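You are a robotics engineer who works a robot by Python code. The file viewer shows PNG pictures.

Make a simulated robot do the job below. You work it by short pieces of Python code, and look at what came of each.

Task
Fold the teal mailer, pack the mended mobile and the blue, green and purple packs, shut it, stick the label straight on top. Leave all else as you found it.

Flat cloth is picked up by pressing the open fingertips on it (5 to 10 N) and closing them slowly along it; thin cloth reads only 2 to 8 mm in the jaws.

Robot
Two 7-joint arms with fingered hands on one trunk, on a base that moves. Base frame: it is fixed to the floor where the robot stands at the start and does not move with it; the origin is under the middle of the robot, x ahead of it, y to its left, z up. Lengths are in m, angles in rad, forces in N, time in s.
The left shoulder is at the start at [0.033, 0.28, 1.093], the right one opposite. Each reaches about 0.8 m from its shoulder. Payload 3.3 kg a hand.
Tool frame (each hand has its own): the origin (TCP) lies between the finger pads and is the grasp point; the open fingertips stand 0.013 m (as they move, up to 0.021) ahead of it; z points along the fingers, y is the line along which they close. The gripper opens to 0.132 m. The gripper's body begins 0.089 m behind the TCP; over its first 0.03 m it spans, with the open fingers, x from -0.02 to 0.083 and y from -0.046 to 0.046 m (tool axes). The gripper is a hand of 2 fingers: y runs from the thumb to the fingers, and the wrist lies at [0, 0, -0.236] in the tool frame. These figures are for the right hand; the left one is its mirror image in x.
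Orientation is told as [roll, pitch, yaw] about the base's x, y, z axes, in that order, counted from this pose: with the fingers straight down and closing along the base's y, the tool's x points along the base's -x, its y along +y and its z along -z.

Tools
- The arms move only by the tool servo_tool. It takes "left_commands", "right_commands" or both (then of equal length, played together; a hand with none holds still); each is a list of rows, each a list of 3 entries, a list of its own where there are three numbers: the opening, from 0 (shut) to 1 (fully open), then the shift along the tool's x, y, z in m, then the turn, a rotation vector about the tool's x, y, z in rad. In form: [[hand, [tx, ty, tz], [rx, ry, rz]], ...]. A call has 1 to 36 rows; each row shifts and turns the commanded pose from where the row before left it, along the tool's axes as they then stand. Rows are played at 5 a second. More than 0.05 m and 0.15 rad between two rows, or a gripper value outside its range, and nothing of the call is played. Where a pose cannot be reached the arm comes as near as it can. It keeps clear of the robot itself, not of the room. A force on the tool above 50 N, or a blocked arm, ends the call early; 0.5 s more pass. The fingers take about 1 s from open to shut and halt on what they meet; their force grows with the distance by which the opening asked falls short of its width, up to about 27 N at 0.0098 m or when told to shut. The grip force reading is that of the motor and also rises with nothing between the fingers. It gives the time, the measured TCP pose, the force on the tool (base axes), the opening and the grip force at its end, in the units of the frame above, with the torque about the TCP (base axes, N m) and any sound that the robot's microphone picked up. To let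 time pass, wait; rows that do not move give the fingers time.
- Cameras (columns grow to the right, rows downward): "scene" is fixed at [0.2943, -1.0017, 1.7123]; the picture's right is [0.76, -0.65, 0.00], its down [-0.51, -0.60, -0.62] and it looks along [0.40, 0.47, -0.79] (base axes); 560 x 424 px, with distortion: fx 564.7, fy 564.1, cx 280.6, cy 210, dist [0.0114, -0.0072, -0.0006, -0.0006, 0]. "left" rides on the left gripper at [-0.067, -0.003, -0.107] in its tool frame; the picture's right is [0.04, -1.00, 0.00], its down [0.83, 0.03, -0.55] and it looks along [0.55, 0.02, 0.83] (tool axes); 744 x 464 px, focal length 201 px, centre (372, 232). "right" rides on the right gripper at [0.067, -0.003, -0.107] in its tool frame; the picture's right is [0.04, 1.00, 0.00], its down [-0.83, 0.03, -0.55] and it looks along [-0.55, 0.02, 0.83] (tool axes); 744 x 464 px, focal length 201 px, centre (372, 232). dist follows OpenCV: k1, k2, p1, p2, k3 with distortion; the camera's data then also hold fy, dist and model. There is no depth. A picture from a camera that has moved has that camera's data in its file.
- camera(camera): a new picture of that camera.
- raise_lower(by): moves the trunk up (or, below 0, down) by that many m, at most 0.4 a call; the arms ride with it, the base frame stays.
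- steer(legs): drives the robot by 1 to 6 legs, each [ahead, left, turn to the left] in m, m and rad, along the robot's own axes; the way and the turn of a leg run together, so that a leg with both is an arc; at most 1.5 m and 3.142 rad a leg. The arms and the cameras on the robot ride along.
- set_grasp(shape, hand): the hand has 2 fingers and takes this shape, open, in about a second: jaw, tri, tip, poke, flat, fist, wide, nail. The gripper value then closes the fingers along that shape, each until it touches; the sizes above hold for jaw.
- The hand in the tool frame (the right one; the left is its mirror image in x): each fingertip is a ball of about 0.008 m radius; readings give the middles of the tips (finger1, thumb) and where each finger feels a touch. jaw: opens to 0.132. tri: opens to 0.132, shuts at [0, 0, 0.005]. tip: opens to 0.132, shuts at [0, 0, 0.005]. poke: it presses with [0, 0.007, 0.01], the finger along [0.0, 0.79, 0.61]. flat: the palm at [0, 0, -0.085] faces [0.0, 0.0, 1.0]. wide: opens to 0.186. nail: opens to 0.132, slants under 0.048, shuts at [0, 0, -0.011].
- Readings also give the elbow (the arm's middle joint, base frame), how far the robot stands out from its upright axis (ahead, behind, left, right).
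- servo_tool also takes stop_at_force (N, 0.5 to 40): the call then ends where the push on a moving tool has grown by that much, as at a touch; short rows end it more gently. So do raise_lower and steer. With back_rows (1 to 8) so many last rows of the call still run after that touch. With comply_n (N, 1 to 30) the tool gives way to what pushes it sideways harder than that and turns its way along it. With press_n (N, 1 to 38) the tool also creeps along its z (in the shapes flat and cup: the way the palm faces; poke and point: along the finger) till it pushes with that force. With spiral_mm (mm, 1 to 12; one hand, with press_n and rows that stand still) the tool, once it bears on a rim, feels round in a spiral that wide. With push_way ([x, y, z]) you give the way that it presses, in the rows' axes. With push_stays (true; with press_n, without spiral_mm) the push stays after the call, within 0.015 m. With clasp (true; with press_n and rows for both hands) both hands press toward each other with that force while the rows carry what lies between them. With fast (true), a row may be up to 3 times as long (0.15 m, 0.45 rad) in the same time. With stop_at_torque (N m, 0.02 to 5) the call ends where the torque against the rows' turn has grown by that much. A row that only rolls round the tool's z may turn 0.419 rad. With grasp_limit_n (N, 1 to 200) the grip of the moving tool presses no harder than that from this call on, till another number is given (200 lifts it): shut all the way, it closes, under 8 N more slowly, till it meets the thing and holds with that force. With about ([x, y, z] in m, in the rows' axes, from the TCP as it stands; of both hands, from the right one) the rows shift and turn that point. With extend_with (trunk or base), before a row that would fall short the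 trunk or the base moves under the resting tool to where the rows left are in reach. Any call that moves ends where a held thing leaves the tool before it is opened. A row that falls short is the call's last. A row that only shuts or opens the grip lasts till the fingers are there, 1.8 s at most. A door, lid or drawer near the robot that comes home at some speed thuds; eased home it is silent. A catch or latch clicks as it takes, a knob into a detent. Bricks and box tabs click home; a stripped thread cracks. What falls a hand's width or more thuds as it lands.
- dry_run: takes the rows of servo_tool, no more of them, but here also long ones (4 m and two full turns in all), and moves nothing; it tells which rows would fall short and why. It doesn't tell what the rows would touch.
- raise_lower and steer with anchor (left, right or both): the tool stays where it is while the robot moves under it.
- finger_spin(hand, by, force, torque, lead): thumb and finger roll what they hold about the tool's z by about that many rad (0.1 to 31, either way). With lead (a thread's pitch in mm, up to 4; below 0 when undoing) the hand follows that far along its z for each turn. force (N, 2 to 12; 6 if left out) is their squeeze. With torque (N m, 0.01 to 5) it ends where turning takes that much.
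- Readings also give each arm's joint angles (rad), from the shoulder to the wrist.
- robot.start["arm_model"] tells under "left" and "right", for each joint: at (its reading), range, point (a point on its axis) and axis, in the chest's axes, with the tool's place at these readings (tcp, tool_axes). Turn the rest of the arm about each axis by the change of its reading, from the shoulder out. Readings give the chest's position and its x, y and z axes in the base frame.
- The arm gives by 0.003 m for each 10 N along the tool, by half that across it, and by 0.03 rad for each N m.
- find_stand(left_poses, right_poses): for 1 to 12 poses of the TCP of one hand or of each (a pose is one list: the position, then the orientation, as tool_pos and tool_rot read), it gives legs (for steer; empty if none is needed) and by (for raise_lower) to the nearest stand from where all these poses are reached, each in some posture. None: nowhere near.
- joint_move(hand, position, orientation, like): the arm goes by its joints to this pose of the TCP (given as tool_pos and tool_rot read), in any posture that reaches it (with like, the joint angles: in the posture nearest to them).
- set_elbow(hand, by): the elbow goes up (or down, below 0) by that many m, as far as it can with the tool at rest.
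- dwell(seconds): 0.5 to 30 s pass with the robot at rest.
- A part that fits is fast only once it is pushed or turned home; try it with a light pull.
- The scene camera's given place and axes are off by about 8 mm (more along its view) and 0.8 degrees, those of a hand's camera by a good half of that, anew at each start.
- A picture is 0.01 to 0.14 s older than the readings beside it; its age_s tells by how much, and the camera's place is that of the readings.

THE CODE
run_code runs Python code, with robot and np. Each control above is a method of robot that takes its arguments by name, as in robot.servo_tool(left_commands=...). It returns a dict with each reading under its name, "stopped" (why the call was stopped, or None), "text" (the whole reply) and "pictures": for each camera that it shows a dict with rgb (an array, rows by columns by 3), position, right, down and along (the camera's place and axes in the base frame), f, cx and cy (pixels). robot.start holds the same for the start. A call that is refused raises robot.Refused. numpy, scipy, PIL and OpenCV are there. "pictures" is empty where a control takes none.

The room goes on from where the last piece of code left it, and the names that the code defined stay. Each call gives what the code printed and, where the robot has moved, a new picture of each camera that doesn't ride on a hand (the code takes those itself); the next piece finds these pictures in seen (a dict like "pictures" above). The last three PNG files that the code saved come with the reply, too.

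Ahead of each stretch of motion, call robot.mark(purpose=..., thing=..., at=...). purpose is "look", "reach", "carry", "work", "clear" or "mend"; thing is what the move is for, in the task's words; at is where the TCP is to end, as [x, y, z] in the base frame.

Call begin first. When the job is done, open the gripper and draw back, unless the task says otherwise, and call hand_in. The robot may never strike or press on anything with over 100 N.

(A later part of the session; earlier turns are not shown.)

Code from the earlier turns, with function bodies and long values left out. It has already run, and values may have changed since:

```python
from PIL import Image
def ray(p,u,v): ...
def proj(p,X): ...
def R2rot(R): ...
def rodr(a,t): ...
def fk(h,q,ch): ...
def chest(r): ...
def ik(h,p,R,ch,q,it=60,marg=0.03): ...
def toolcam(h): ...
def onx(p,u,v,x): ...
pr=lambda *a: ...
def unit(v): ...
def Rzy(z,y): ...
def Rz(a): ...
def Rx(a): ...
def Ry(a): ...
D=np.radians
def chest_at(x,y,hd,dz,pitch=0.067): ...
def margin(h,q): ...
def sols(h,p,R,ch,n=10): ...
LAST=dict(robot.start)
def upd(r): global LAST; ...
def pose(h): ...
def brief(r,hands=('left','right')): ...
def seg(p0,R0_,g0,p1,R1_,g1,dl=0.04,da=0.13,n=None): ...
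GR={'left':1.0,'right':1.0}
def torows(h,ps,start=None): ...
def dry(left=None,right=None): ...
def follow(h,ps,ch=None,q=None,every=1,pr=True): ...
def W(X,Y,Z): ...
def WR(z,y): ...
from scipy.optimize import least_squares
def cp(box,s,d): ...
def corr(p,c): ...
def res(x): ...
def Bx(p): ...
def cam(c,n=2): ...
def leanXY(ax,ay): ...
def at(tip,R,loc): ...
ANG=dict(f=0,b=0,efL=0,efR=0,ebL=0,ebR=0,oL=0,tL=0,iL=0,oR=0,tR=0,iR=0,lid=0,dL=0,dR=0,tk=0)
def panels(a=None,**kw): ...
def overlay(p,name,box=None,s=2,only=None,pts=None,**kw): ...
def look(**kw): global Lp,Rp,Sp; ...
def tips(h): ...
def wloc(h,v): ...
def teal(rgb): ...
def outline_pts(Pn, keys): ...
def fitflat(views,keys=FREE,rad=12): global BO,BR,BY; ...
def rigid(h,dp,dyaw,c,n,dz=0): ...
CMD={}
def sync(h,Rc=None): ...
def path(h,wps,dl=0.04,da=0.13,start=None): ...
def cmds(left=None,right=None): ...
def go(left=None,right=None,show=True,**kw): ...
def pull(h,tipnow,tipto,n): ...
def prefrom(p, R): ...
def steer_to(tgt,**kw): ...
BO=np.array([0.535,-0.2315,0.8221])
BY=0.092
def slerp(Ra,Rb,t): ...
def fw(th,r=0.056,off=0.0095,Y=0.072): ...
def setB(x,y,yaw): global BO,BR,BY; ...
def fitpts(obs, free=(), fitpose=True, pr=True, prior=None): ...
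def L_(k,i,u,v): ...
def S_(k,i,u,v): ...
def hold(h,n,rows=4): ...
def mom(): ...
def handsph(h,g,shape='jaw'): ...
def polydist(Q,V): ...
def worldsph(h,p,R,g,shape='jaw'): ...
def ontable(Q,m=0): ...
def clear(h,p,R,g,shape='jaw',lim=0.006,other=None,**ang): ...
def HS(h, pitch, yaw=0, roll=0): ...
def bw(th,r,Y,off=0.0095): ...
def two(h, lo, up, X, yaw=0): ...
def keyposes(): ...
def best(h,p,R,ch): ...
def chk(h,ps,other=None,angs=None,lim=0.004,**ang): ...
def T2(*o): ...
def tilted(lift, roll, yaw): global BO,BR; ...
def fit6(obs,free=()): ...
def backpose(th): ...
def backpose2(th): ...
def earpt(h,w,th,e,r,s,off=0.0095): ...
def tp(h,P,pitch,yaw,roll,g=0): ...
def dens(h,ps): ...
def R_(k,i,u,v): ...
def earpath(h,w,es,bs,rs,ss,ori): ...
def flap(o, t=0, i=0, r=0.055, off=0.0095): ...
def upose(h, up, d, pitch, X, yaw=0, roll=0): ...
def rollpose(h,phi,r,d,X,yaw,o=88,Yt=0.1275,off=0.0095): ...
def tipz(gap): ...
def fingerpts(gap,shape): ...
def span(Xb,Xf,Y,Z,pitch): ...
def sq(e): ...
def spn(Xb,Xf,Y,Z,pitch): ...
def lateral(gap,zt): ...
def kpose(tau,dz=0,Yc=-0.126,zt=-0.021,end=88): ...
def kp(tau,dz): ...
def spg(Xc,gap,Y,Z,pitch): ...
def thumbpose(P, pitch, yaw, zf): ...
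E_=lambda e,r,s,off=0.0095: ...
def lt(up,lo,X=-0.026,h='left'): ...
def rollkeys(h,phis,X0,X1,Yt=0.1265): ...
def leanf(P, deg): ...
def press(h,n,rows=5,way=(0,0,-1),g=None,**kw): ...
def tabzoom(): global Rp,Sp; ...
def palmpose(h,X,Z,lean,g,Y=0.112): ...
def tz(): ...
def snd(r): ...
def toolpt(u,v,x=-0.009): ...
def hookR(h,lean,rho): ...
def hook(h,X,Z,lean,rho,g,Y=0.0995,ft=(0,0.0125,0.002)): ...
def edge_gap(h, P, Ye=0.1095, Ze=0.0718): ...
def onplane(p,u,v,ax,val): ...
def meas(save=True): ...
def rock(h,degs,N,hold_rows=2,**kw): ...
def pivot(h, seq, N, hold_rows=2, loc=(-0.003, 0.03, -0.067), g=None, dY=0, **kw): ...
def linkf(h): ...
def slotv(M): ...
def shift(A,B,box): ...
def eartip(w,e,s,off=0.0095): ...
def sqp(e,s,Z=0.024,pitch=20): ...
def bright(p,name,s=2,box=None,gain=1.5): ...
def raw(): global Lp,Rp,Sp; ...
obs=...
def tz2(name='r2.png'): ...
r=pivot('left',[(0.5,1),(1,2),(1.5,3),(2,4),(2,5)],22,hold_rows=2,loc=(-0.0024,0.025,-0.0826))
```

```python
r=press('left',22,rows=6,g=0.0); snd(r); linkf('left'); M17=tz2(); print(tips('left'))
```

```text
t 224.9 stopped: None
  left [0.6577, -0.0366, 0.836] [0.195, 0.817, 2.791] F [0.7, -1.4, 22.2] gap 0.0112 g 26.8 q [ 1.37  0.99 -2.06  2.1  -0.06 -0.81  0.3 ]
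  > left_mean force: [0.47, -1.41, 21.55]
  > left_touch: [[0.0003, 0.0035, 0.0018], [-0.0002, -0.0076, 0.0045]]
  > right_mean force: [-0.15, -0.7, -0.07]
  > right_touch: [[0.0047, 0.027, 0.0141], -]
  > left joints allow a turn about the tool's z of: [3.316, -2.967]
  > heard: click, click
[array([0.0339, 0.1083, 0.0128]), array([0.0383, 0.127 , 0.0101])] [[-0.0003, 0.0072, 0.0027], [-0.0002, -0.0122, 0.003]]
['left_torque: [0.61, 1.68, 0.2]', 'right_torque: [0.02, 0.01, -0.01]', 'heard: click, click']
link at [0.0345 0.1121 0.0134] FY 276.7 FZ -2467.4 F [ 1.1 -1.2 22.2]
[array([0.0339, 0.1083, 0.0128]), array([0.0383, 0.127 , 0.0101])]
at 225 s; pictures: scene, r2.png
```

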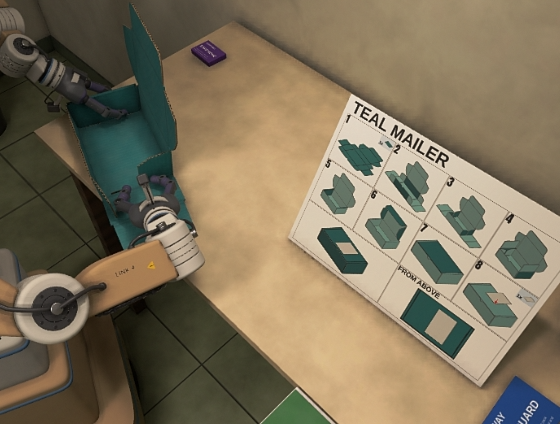

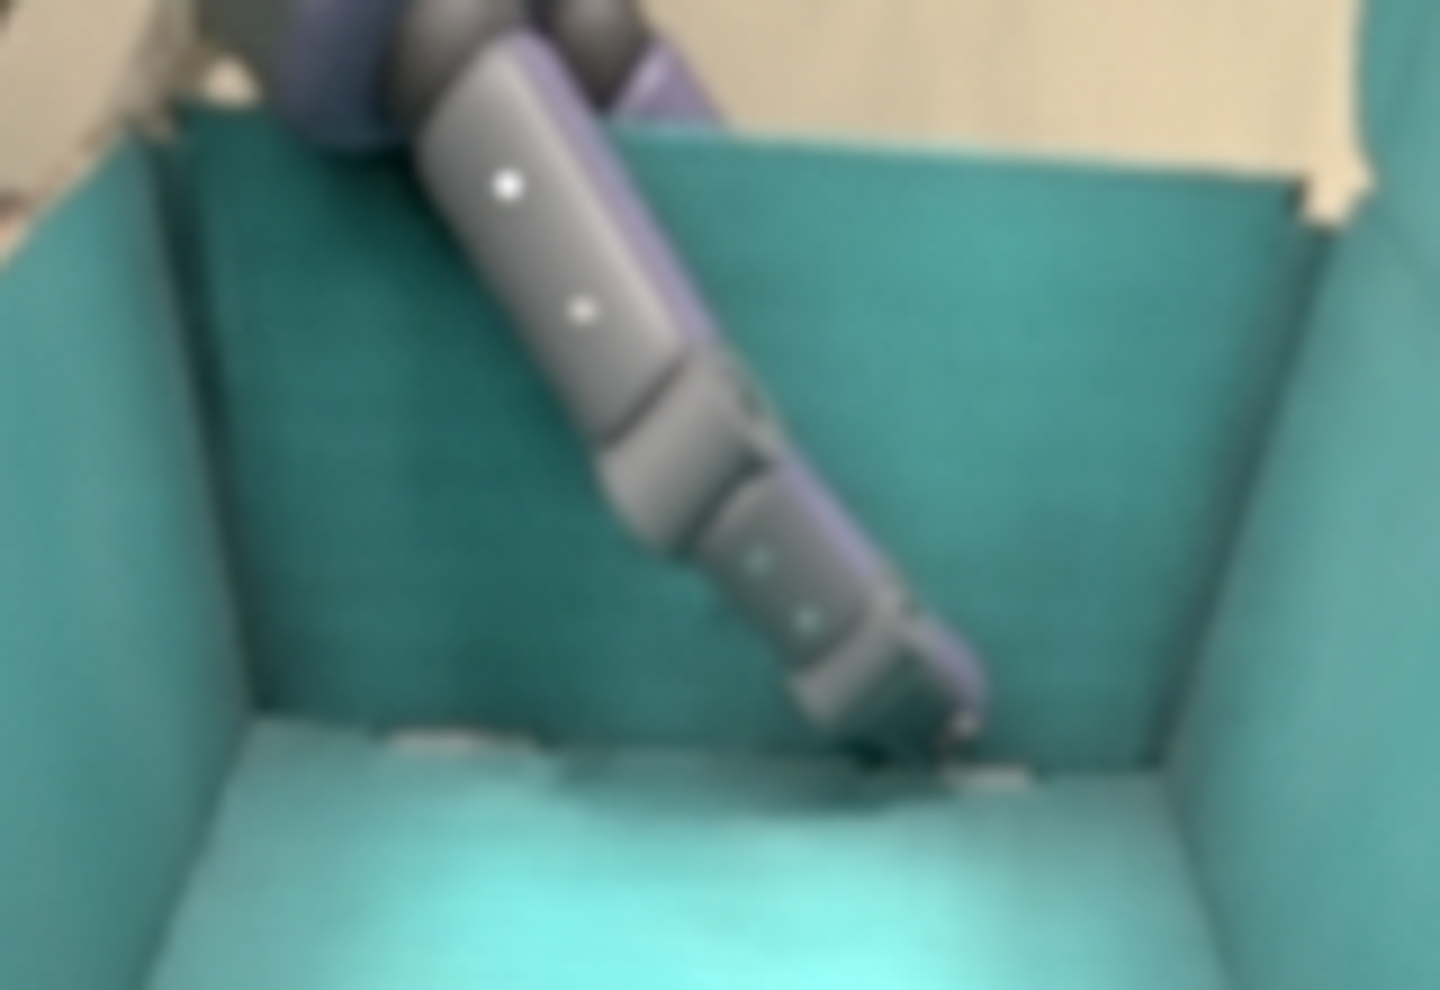

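```python
GOOD=dict(tipsB=tips('left'),R=pose('left')[1],BY=BY)
raw(); print(tips('right'),LAST['right_fingertips'])
```

```text
[array([ 0.0358, -0.1213,  0.024 ]), array([-0.0206, -0.1238,  0.0236])] [[0.0, 0.0281, 0.005], [-0.0003, -0.0284, 0.0046]]
at 225 s; pictures: l.png, r.png, s.png
```

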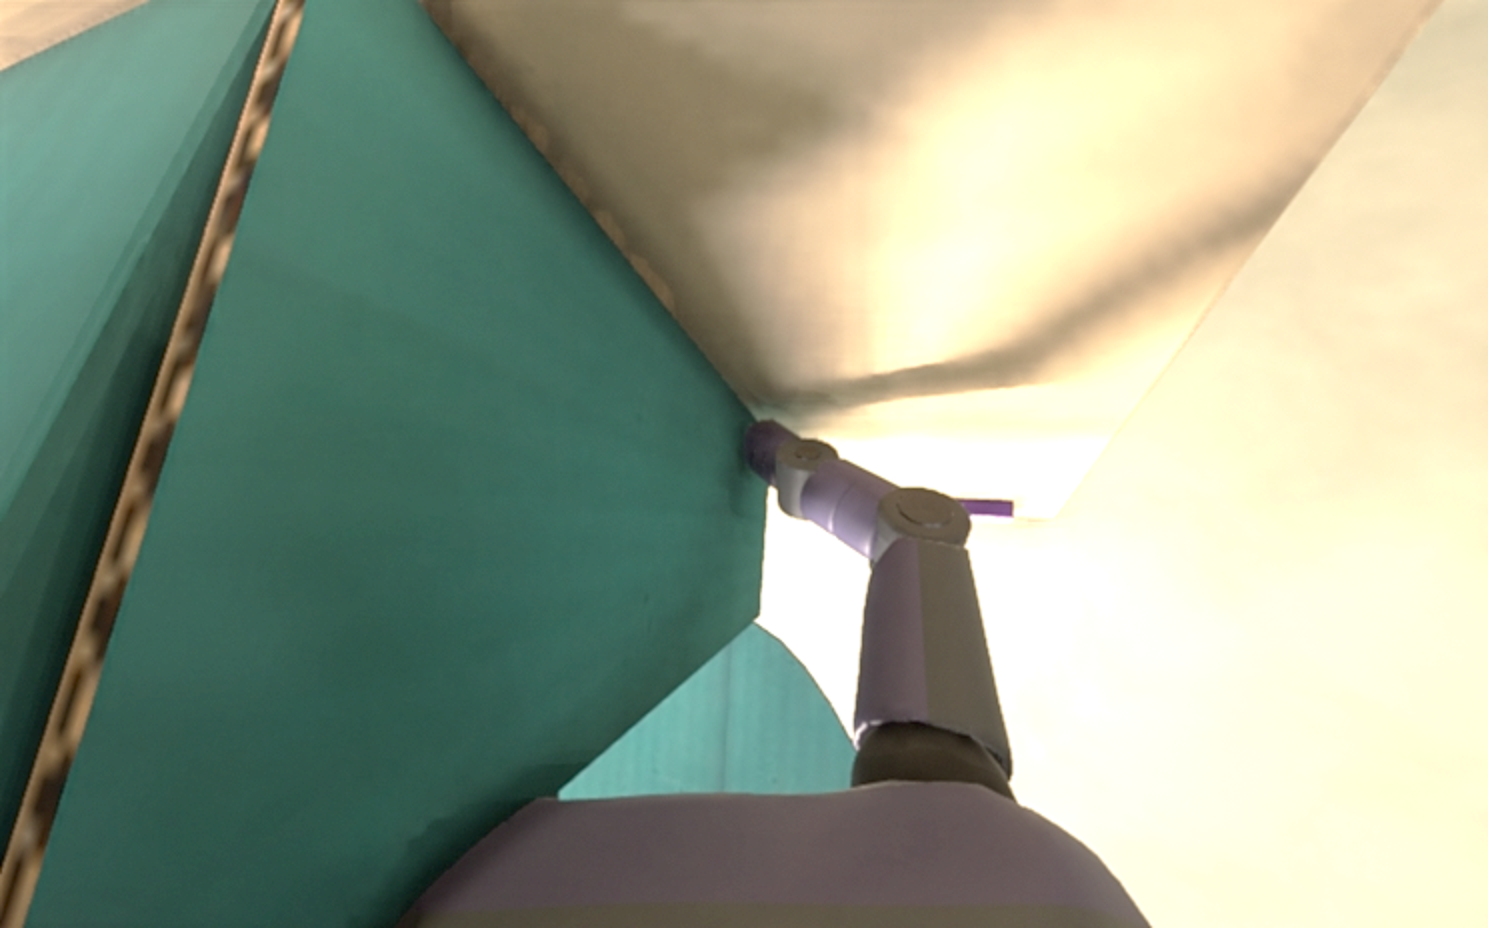

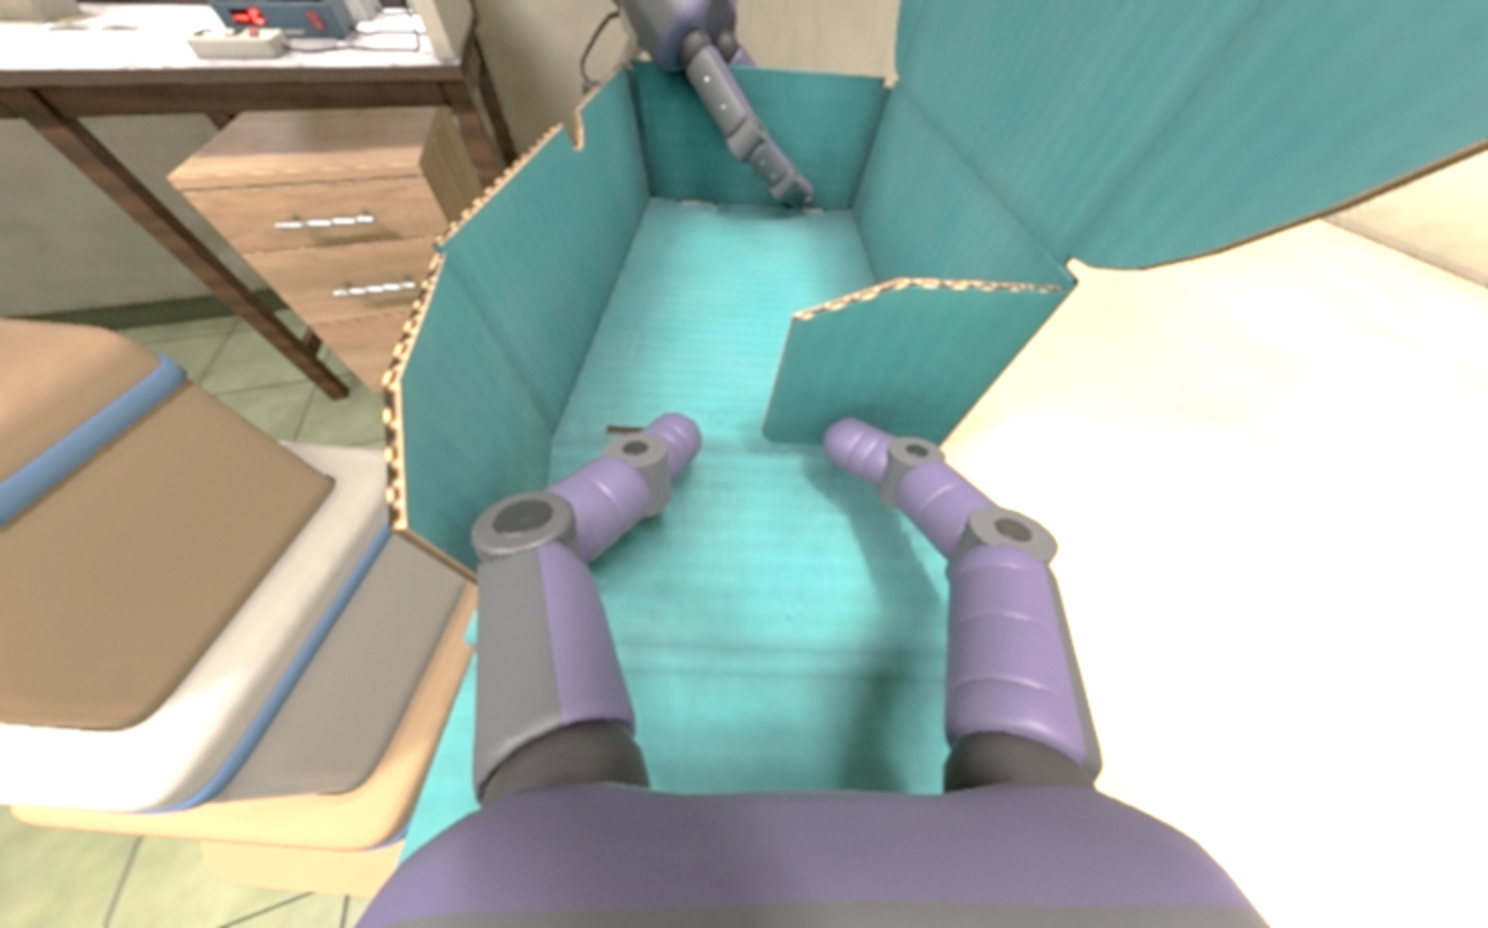

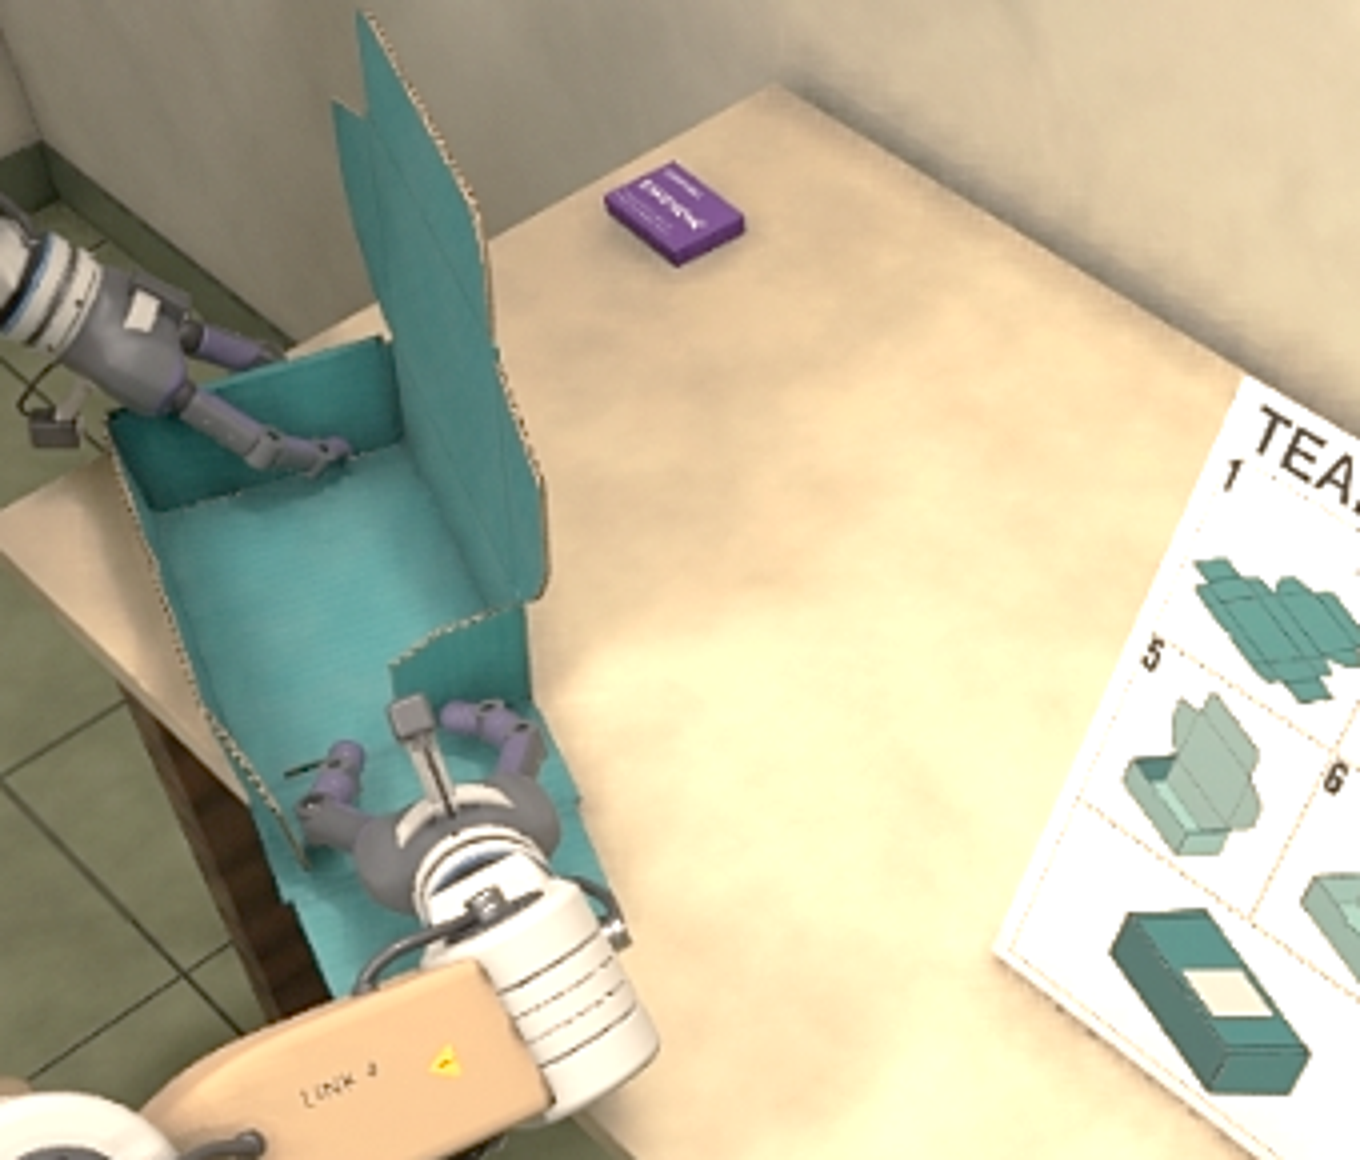

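```python
ANG.update(tL=80,iL=100)
obs=[R_('sL-1','c',696,204),R_('sL1','c',811,211),R_('sR-1',1,607,430),R_('f',3,441,246),R_('b',3,1076,283),R_('f',2,623,66),R_('b',2,888,86),
 R_('efR',3,398,528),R_('efR',4,394,378),R_('ebR',3,795,317),R_('ebR',4,903,284),R_('base',(1,2),868,255),R_('base',(0,3),590,335),R_('oR',3,466,642),
 L_('oL',2,760,618),L_('oL',(0,1),420,3),L_('oL',(2,3),560,795)]
fitpts(obs,free=('f','b','efR','ebR'))
print(tips('right'),tips('left'))
def etip(w,e,s,Z=0.026,off=0.0095):
    # ball centre on the outer face of a right ear, allowing for the wall's lean
    t=eartip(w,e,s,off); sg=1 if w=='b' else -1; lean=D(90-ANG[w]); return np.array([t[0]+sg*Z*np.sin(lean),t[1],Z])
def byF(P): return spn(P[0],P[0]-0.056,P[1],P[2],20)
def byT(P): return spn(P[0]+0.056,P[0],P[1],P[2],20)
seq=[];angs=[]
for e,s in ((105,0.047),(120,0.049),(134,0.053)):
    seq.append(byF(etip('b',e,s))); angs.append(dict(ANG,ebR=e))
for P,e in (((0.032,-0.098,0.026),118),((0.03,-0.128,0.026),82),((0.026,-0.158,0.026),70),((0.014,-0.186,0.026),70)):
    seq.append(byF(np.array(P))); angs.append(dict(ANG,ebR=e))
for P in ((-0.062,-0.198,0.026),(-0.078,-0.189,0.026)):
    seq.append(byT(np.array(P))); angs.append(dict(ANG,ebR=70))
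n1=len(seq)
for e,s in ((14,0.057),(34,0.055),(54,0.053),(74,0.051),(92,0.05),(108,0.05),(122,0.051),(134,0.053)):
    seq.append(byT(etip('f',e,s))); angs.append(dict(ANG,efR=e,ebR=max(70,e-10)))
for q in seq: print(Bx(q[0]).round(3),end=' ')
print()
oth=[(pose('left')[0],pose('left')[1],GR['left'])]
chk('right',seq,other=oth,angs=angs,lim=0.004)
r=dry(right=seq)
```

```text
pose [ 0.5956 -0.1319 -0.2692] {'f': 86.2, 'b': 81.4, 'efR': 10.8, 'ebR': 89.1} res [ 0.9 -0.1 -2.8 -0.2 -0.6  1.7 -1.4  7.  -3.8  8.9 -0.3 -1.4  7.6 -0.9 -0.3  3.9  1.4 10.1  0.3 -0.8  0.   3.9  0.6 -1.   1.4 -2.5 -0.6  0.3  5.7  1.3]
[array([ 0.0345, -0.1289,  0.024 ]), array([-0.022 , -0.1309,  0.0236])] [array([0.0346, 0.1008, 0.0128]), array([0.0392, 0.1195, 0.0101])]
[ 0.003 -0.114  0.028] [ 0.004 -0.1    0.028] [ 0.006 -0.087  0.028] [ 0.004 -0.103  0.028] [ 0.002 -0.133  0.028] [-0.002 -0.163  0.028] [-0.014 -0.191  0.028] [-0.034 -0.203  0.028] [-0.05  -0.194  0.028] [-0.044 -0.174  0.028] [-0.026 -0.168  0.028] [-0.011 -0.156  0.028] [-0.002 -0.14   0.028] [ 0.002 -0.124  0.028] [ 0.002 -0.11   0.028] [-0.    -0.098  0.028] [-0.004 -0.087  0.028] 
   right 0 ebR:Ftip0
   right 1 ebR:Ftip0
   right 2 ebR:Ftip0
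   right 3 ebR:Ftip0
   right 4 efR:Tmid1 ebR:Ftip0
   right 9 efR:Ttip1
   right 10 efR:Ttip1
   right 11 efR:Ttip1
   right 12 efR:Ttip1 ebR:Ftip-5
   right 13 efR:Ttip0 ebR:Ftip-8
   right 14 efR:Ttip0 ebR:Ftip-9
   right 15 efR:Ttip0 ebR:Ftip-8
   right 16 efR:Ttip0 ebR:Ftip-3
DRY 17 every row is in reach
right fingertips at the last pose, as now bent (base frame): [[0.597, -0.218, 0.848], [0.543, -0.203, 0.848]]
at 225 s; pictures: scene
```

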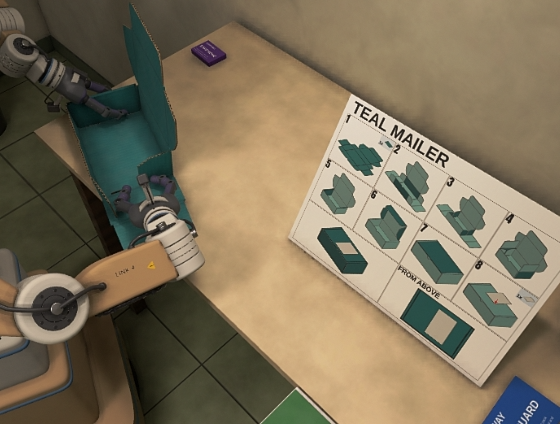

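```python
def fitfull(obs,free):
    def f(x):
        Pn=panels(**dict(zip(free,x[5:]))); r=[]; Rm=Rz(x[2])@Rx(x[4])
        for p,k,i,u,v in obs:
            Wd=np.r_[x[:2],BO[2]+x[3]]+Pn[k]@Rm.T
            if isinstance(i,tuple):
                o,d=ray(p,u,v); n=unit(np.cross(Wd[i[0]]-o,Wd[i[1]]-o)); r.append([n@d*p['f']])
            elif i=='c': r.append(proj(p,Wd.mean(0))[0]-[u,v])
            else: r.append(proj(p,Wd[i])[0]-[u,v])
        r.append([(x[3]+0.1165*np.sin(x[4]))*1500])
        return np.concatenate(r)
    s=least_squares(f,np.r_[BO[:2],BY,0,0,[ANG[k] for k in free]],x_scale=np.r_[.01,.01,.05,.01,.05,[5]*len(free)],loss='soft_l1')
    print(s.x.round(4),s.fun.round(1)); return s.x
x=fitfull(obs,('f','b','efR','ebR'))
```

```text
[ 0.5961 -0.1336 -0.2575  0.0021 -0.0211 86.8863 84.2959 11.1396 86.9124] [ 0.6  0.6 -3.   0.3  0.3  0.2 -0.9 -0.7 -0.4 -1.   0.1 -0.9  4.2 -1.5 -0.5 -0.   1.4  2.4 -0.2 -0.2  0.3  0.2  0.  -0.8 -0.2 -0.4  0.5  0.   0.  -0.4 -0.6]
at 225 s; pictures: none, as the robot has not moved
```

```python
setB(0.5961,-0.1336,-0.2575); ANG.update(f=86.9,b=84.3,efR=11,ebR=87)
seq=[]
for e,s in ((105,0.047),(120,0.049),(134,0.053)): seq.append(byF(etip('b',e,s)))
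for P in ((0.032,-0.098,0.026),(0.031,-0.128,0.026),(0.028,-0.158,0.026),(0.016,-0.186,0.026)): seq.append(byF(np.array(P)))
for P in ((-0.062,-0.198,0.026),(-0.078,-0.189,0.026)): seq.append(byT(np.array(P)))
sb=[byT(etip('f',e,s)) for e,s in ((14,0.057),(34,0.055),(54,0.053),(74,0.051),(92,0.05),(108,0.05),(122,0.051),(134,0.053))]
p,R=CMD['left'][:2]
Ls=[(p+np.array([0,0,0.003*min(1,(i+1)/2)]),R,0.0) for i in range(len(seq))]
robot.mark(purpose='work',thing='teal mailer, right ears',at=[float(v) for v in sb[-1][0]])
r=go(left=Ls,right=seq); ANG.update(ebR=70); look(**ANG)
```

```text
t 227.2 stopped: None
  left [0.6558, -0.0363, 0.8374] [0.193, 0.818, 2.785] F [2.8, -2.1, 15.3] gap 0.0111 g 27.0 q [ 1.37  0.99 -2.06  2.1  -0.06 -0.81  0.29]
  right [0.498, -0.3101, 0.8509] [0.005, 1.218, -1.826] F [1.1, 0.1, 0.3] gap 0.0399 g 0.1 q [ 0.67  0.49 -0.68  1.27 -1.23  0.33  1.83]
  > left_touch: [[0.0003, 0.0031, 0.0021], [-0.0005, -0.008, 0.0046]]
  > left joints allow a turn about the tool's z of: [3.316, -2.967]
  > right joints allow a turn about the tool's z of: [1.222, -5.934]
  err left [-0.0015 -0.0008  0.0049] 0.01 tips [array([0.0329, 0.1017, 0.0142]), array([0.0378, 0.1203, 0.0115])]
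  err right [-0.0004 -0.0019  0.0011] 0.005 tips [array([-0.0218, -0.191 ,  0.0271]), array([-0.0783, -0.1914,  0.0269])]
at 227 s; pictures: scene, l.png, r.png, s.png
```

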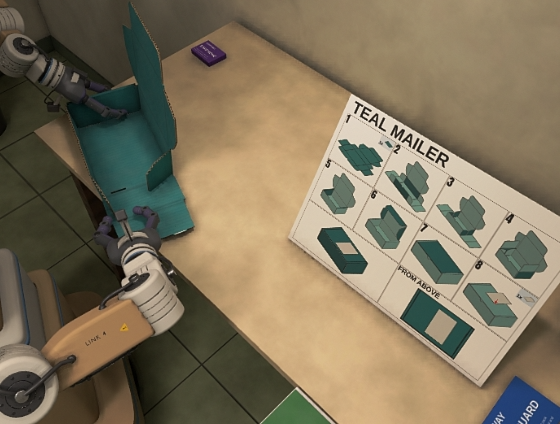

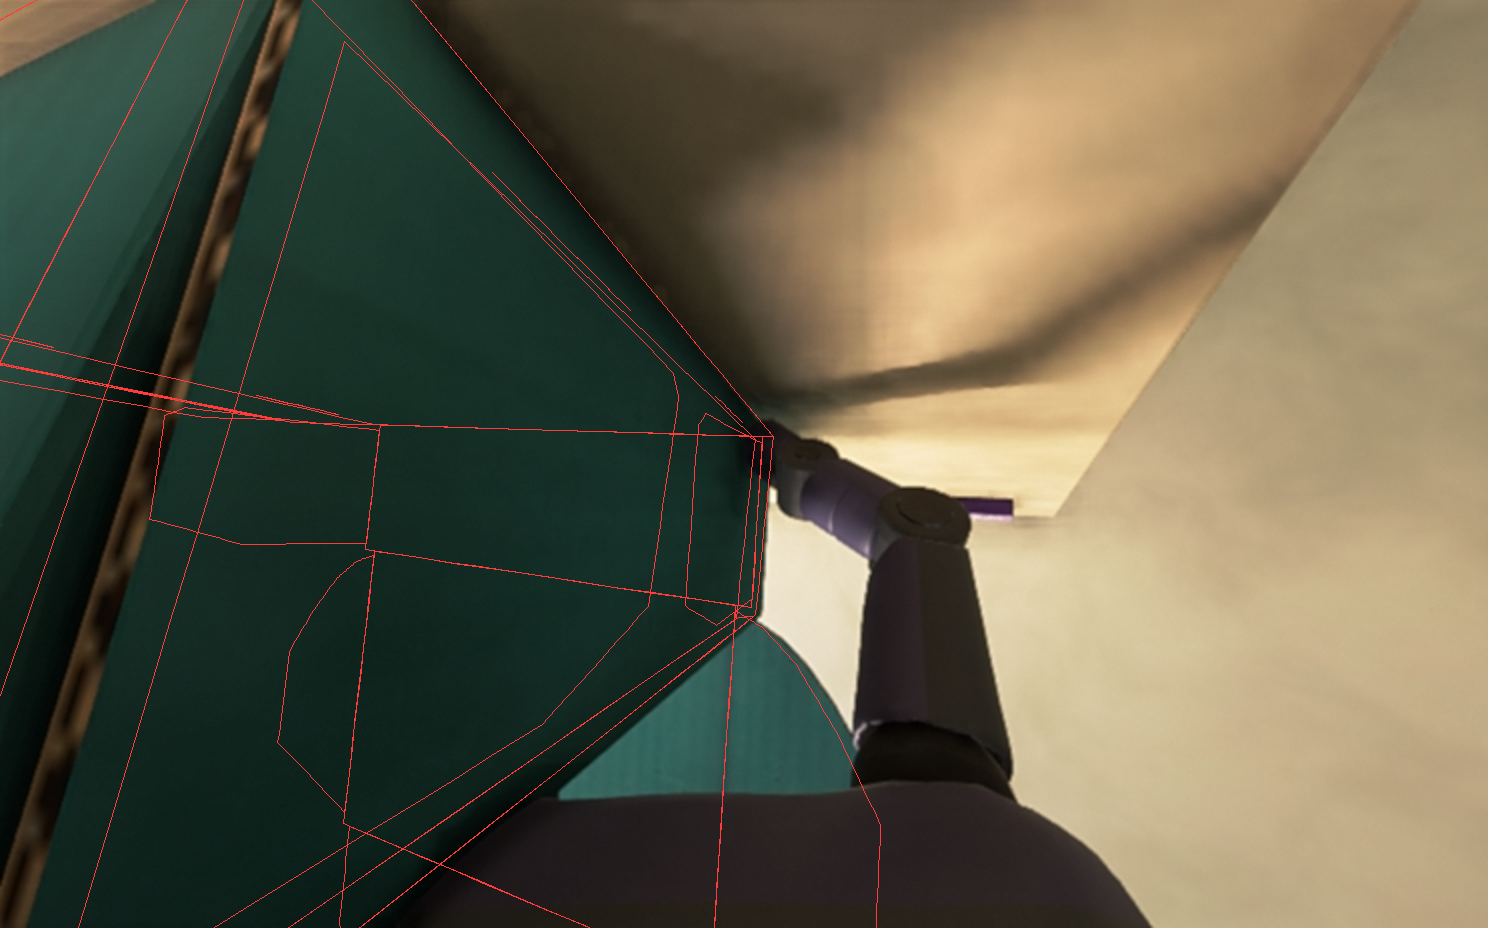

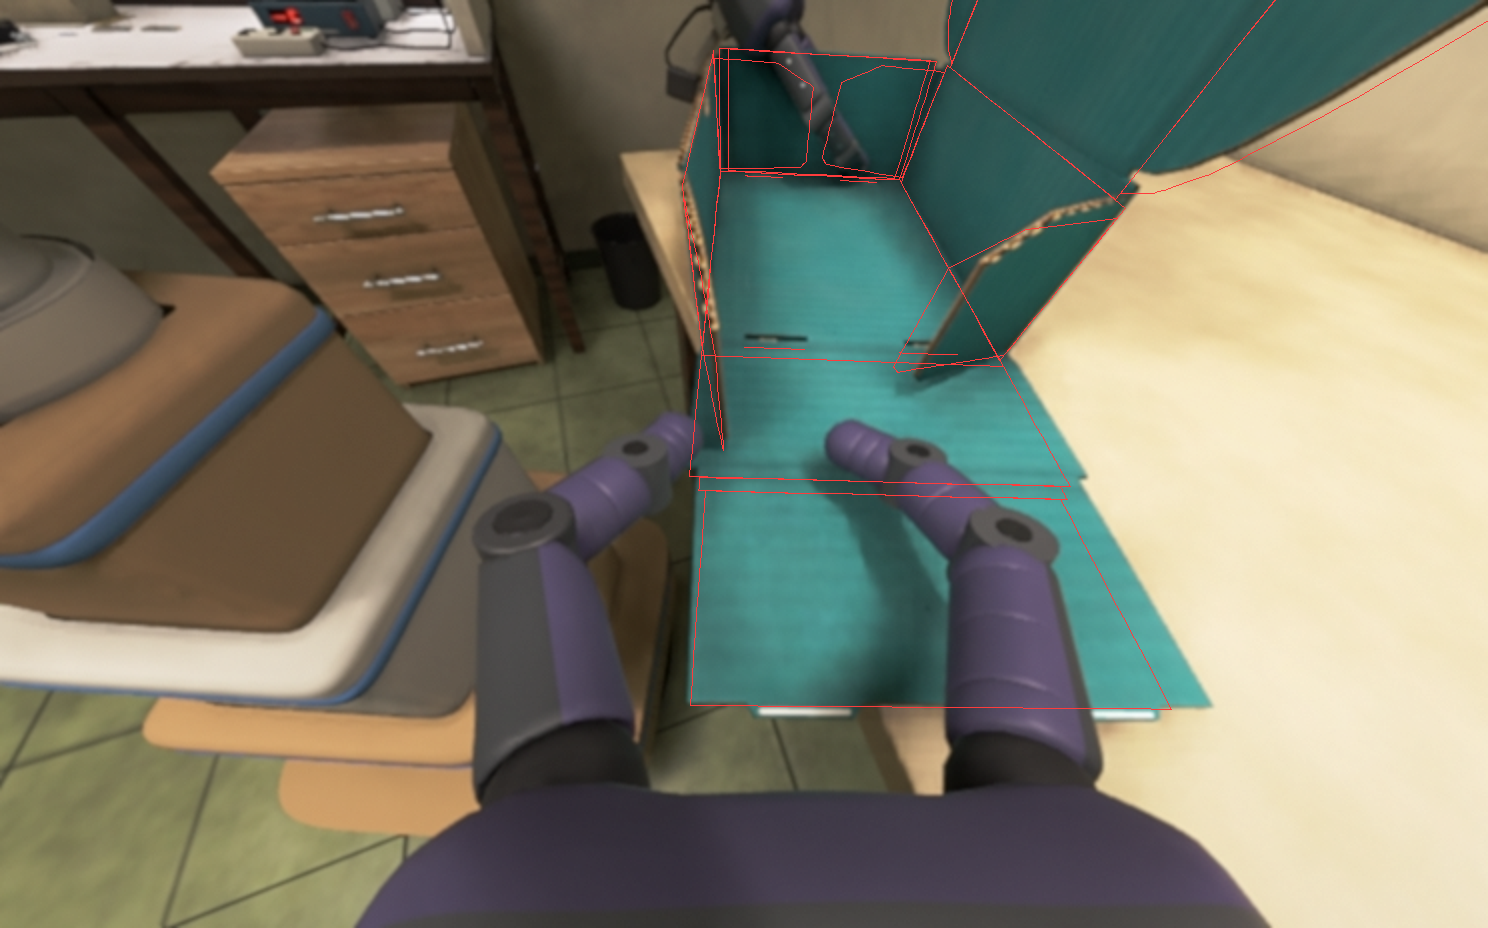

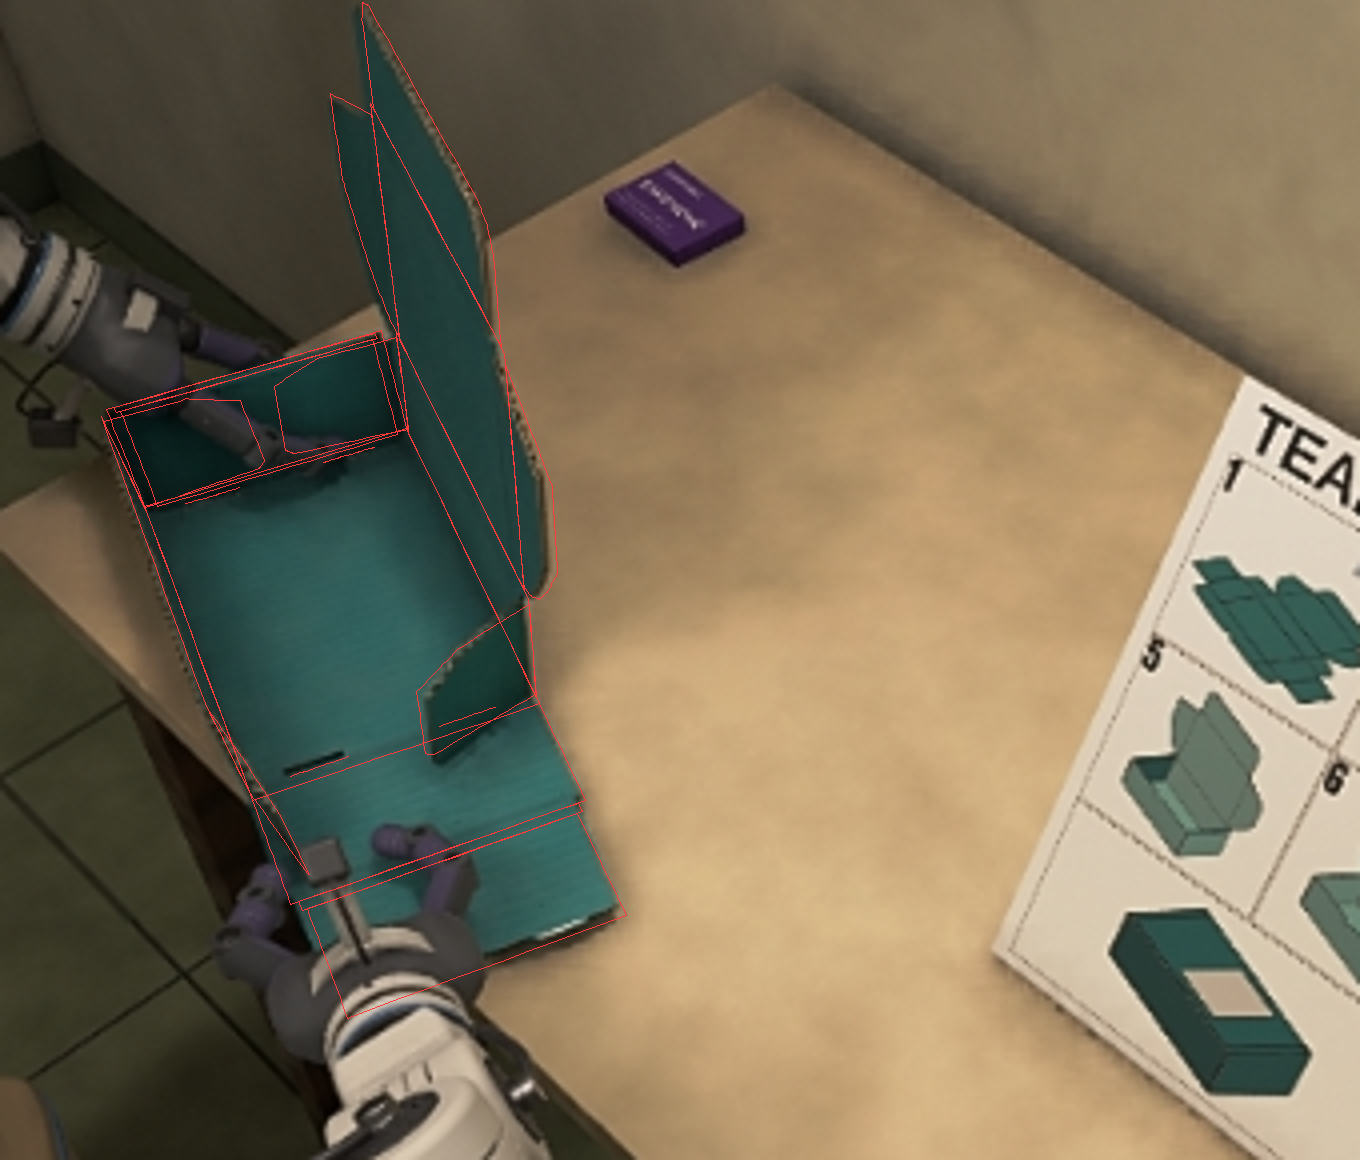

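```python
sb=[byT(etip('f',e,s)+np.array([0,dy,0.003])) for e,s,dy in ((14,0.057,0),(34,0.055,0),(54,0.053,0),(74,0.051,0),(92,0.05,0.001),(108,0.05,0.002),(122,0.052,0.003),(134,0.056,0.003))]
r=go(right=sb); ANG.update(efR=134,ebR=132); look(**ANG)
```

```text
t 229.3 stopped: None
  right [0.5711, -0.2131, 0.8534] [0.003, 1.218, -1.826] F [-0.9, -1.4, -0.8] gap 0.0407 g 0.1 q [ 0.87  0.16 -0.82  0.91 -1.11  0.28  1.79]
  > left_touch: [[0.0, 0.0032, 0.0018], [0.0011, -0.0082, 0.0041]]
  > right_touch: [[0.0053, 0.0342, 0.0101], [0.0049, -0.0311, 0.0129]]
  > right joints allow a turn about the tool's z of: [1.745, -6.109]
  err right [-0.0027 -0.0009  0.0006] 0.004 tips [array([ 0.0246, -0.0773,  0.0289]), array([-0.032 , -0.0796,  0.0299])]
at 229 s; pictures: scene, l.png, r.png, s.png
```

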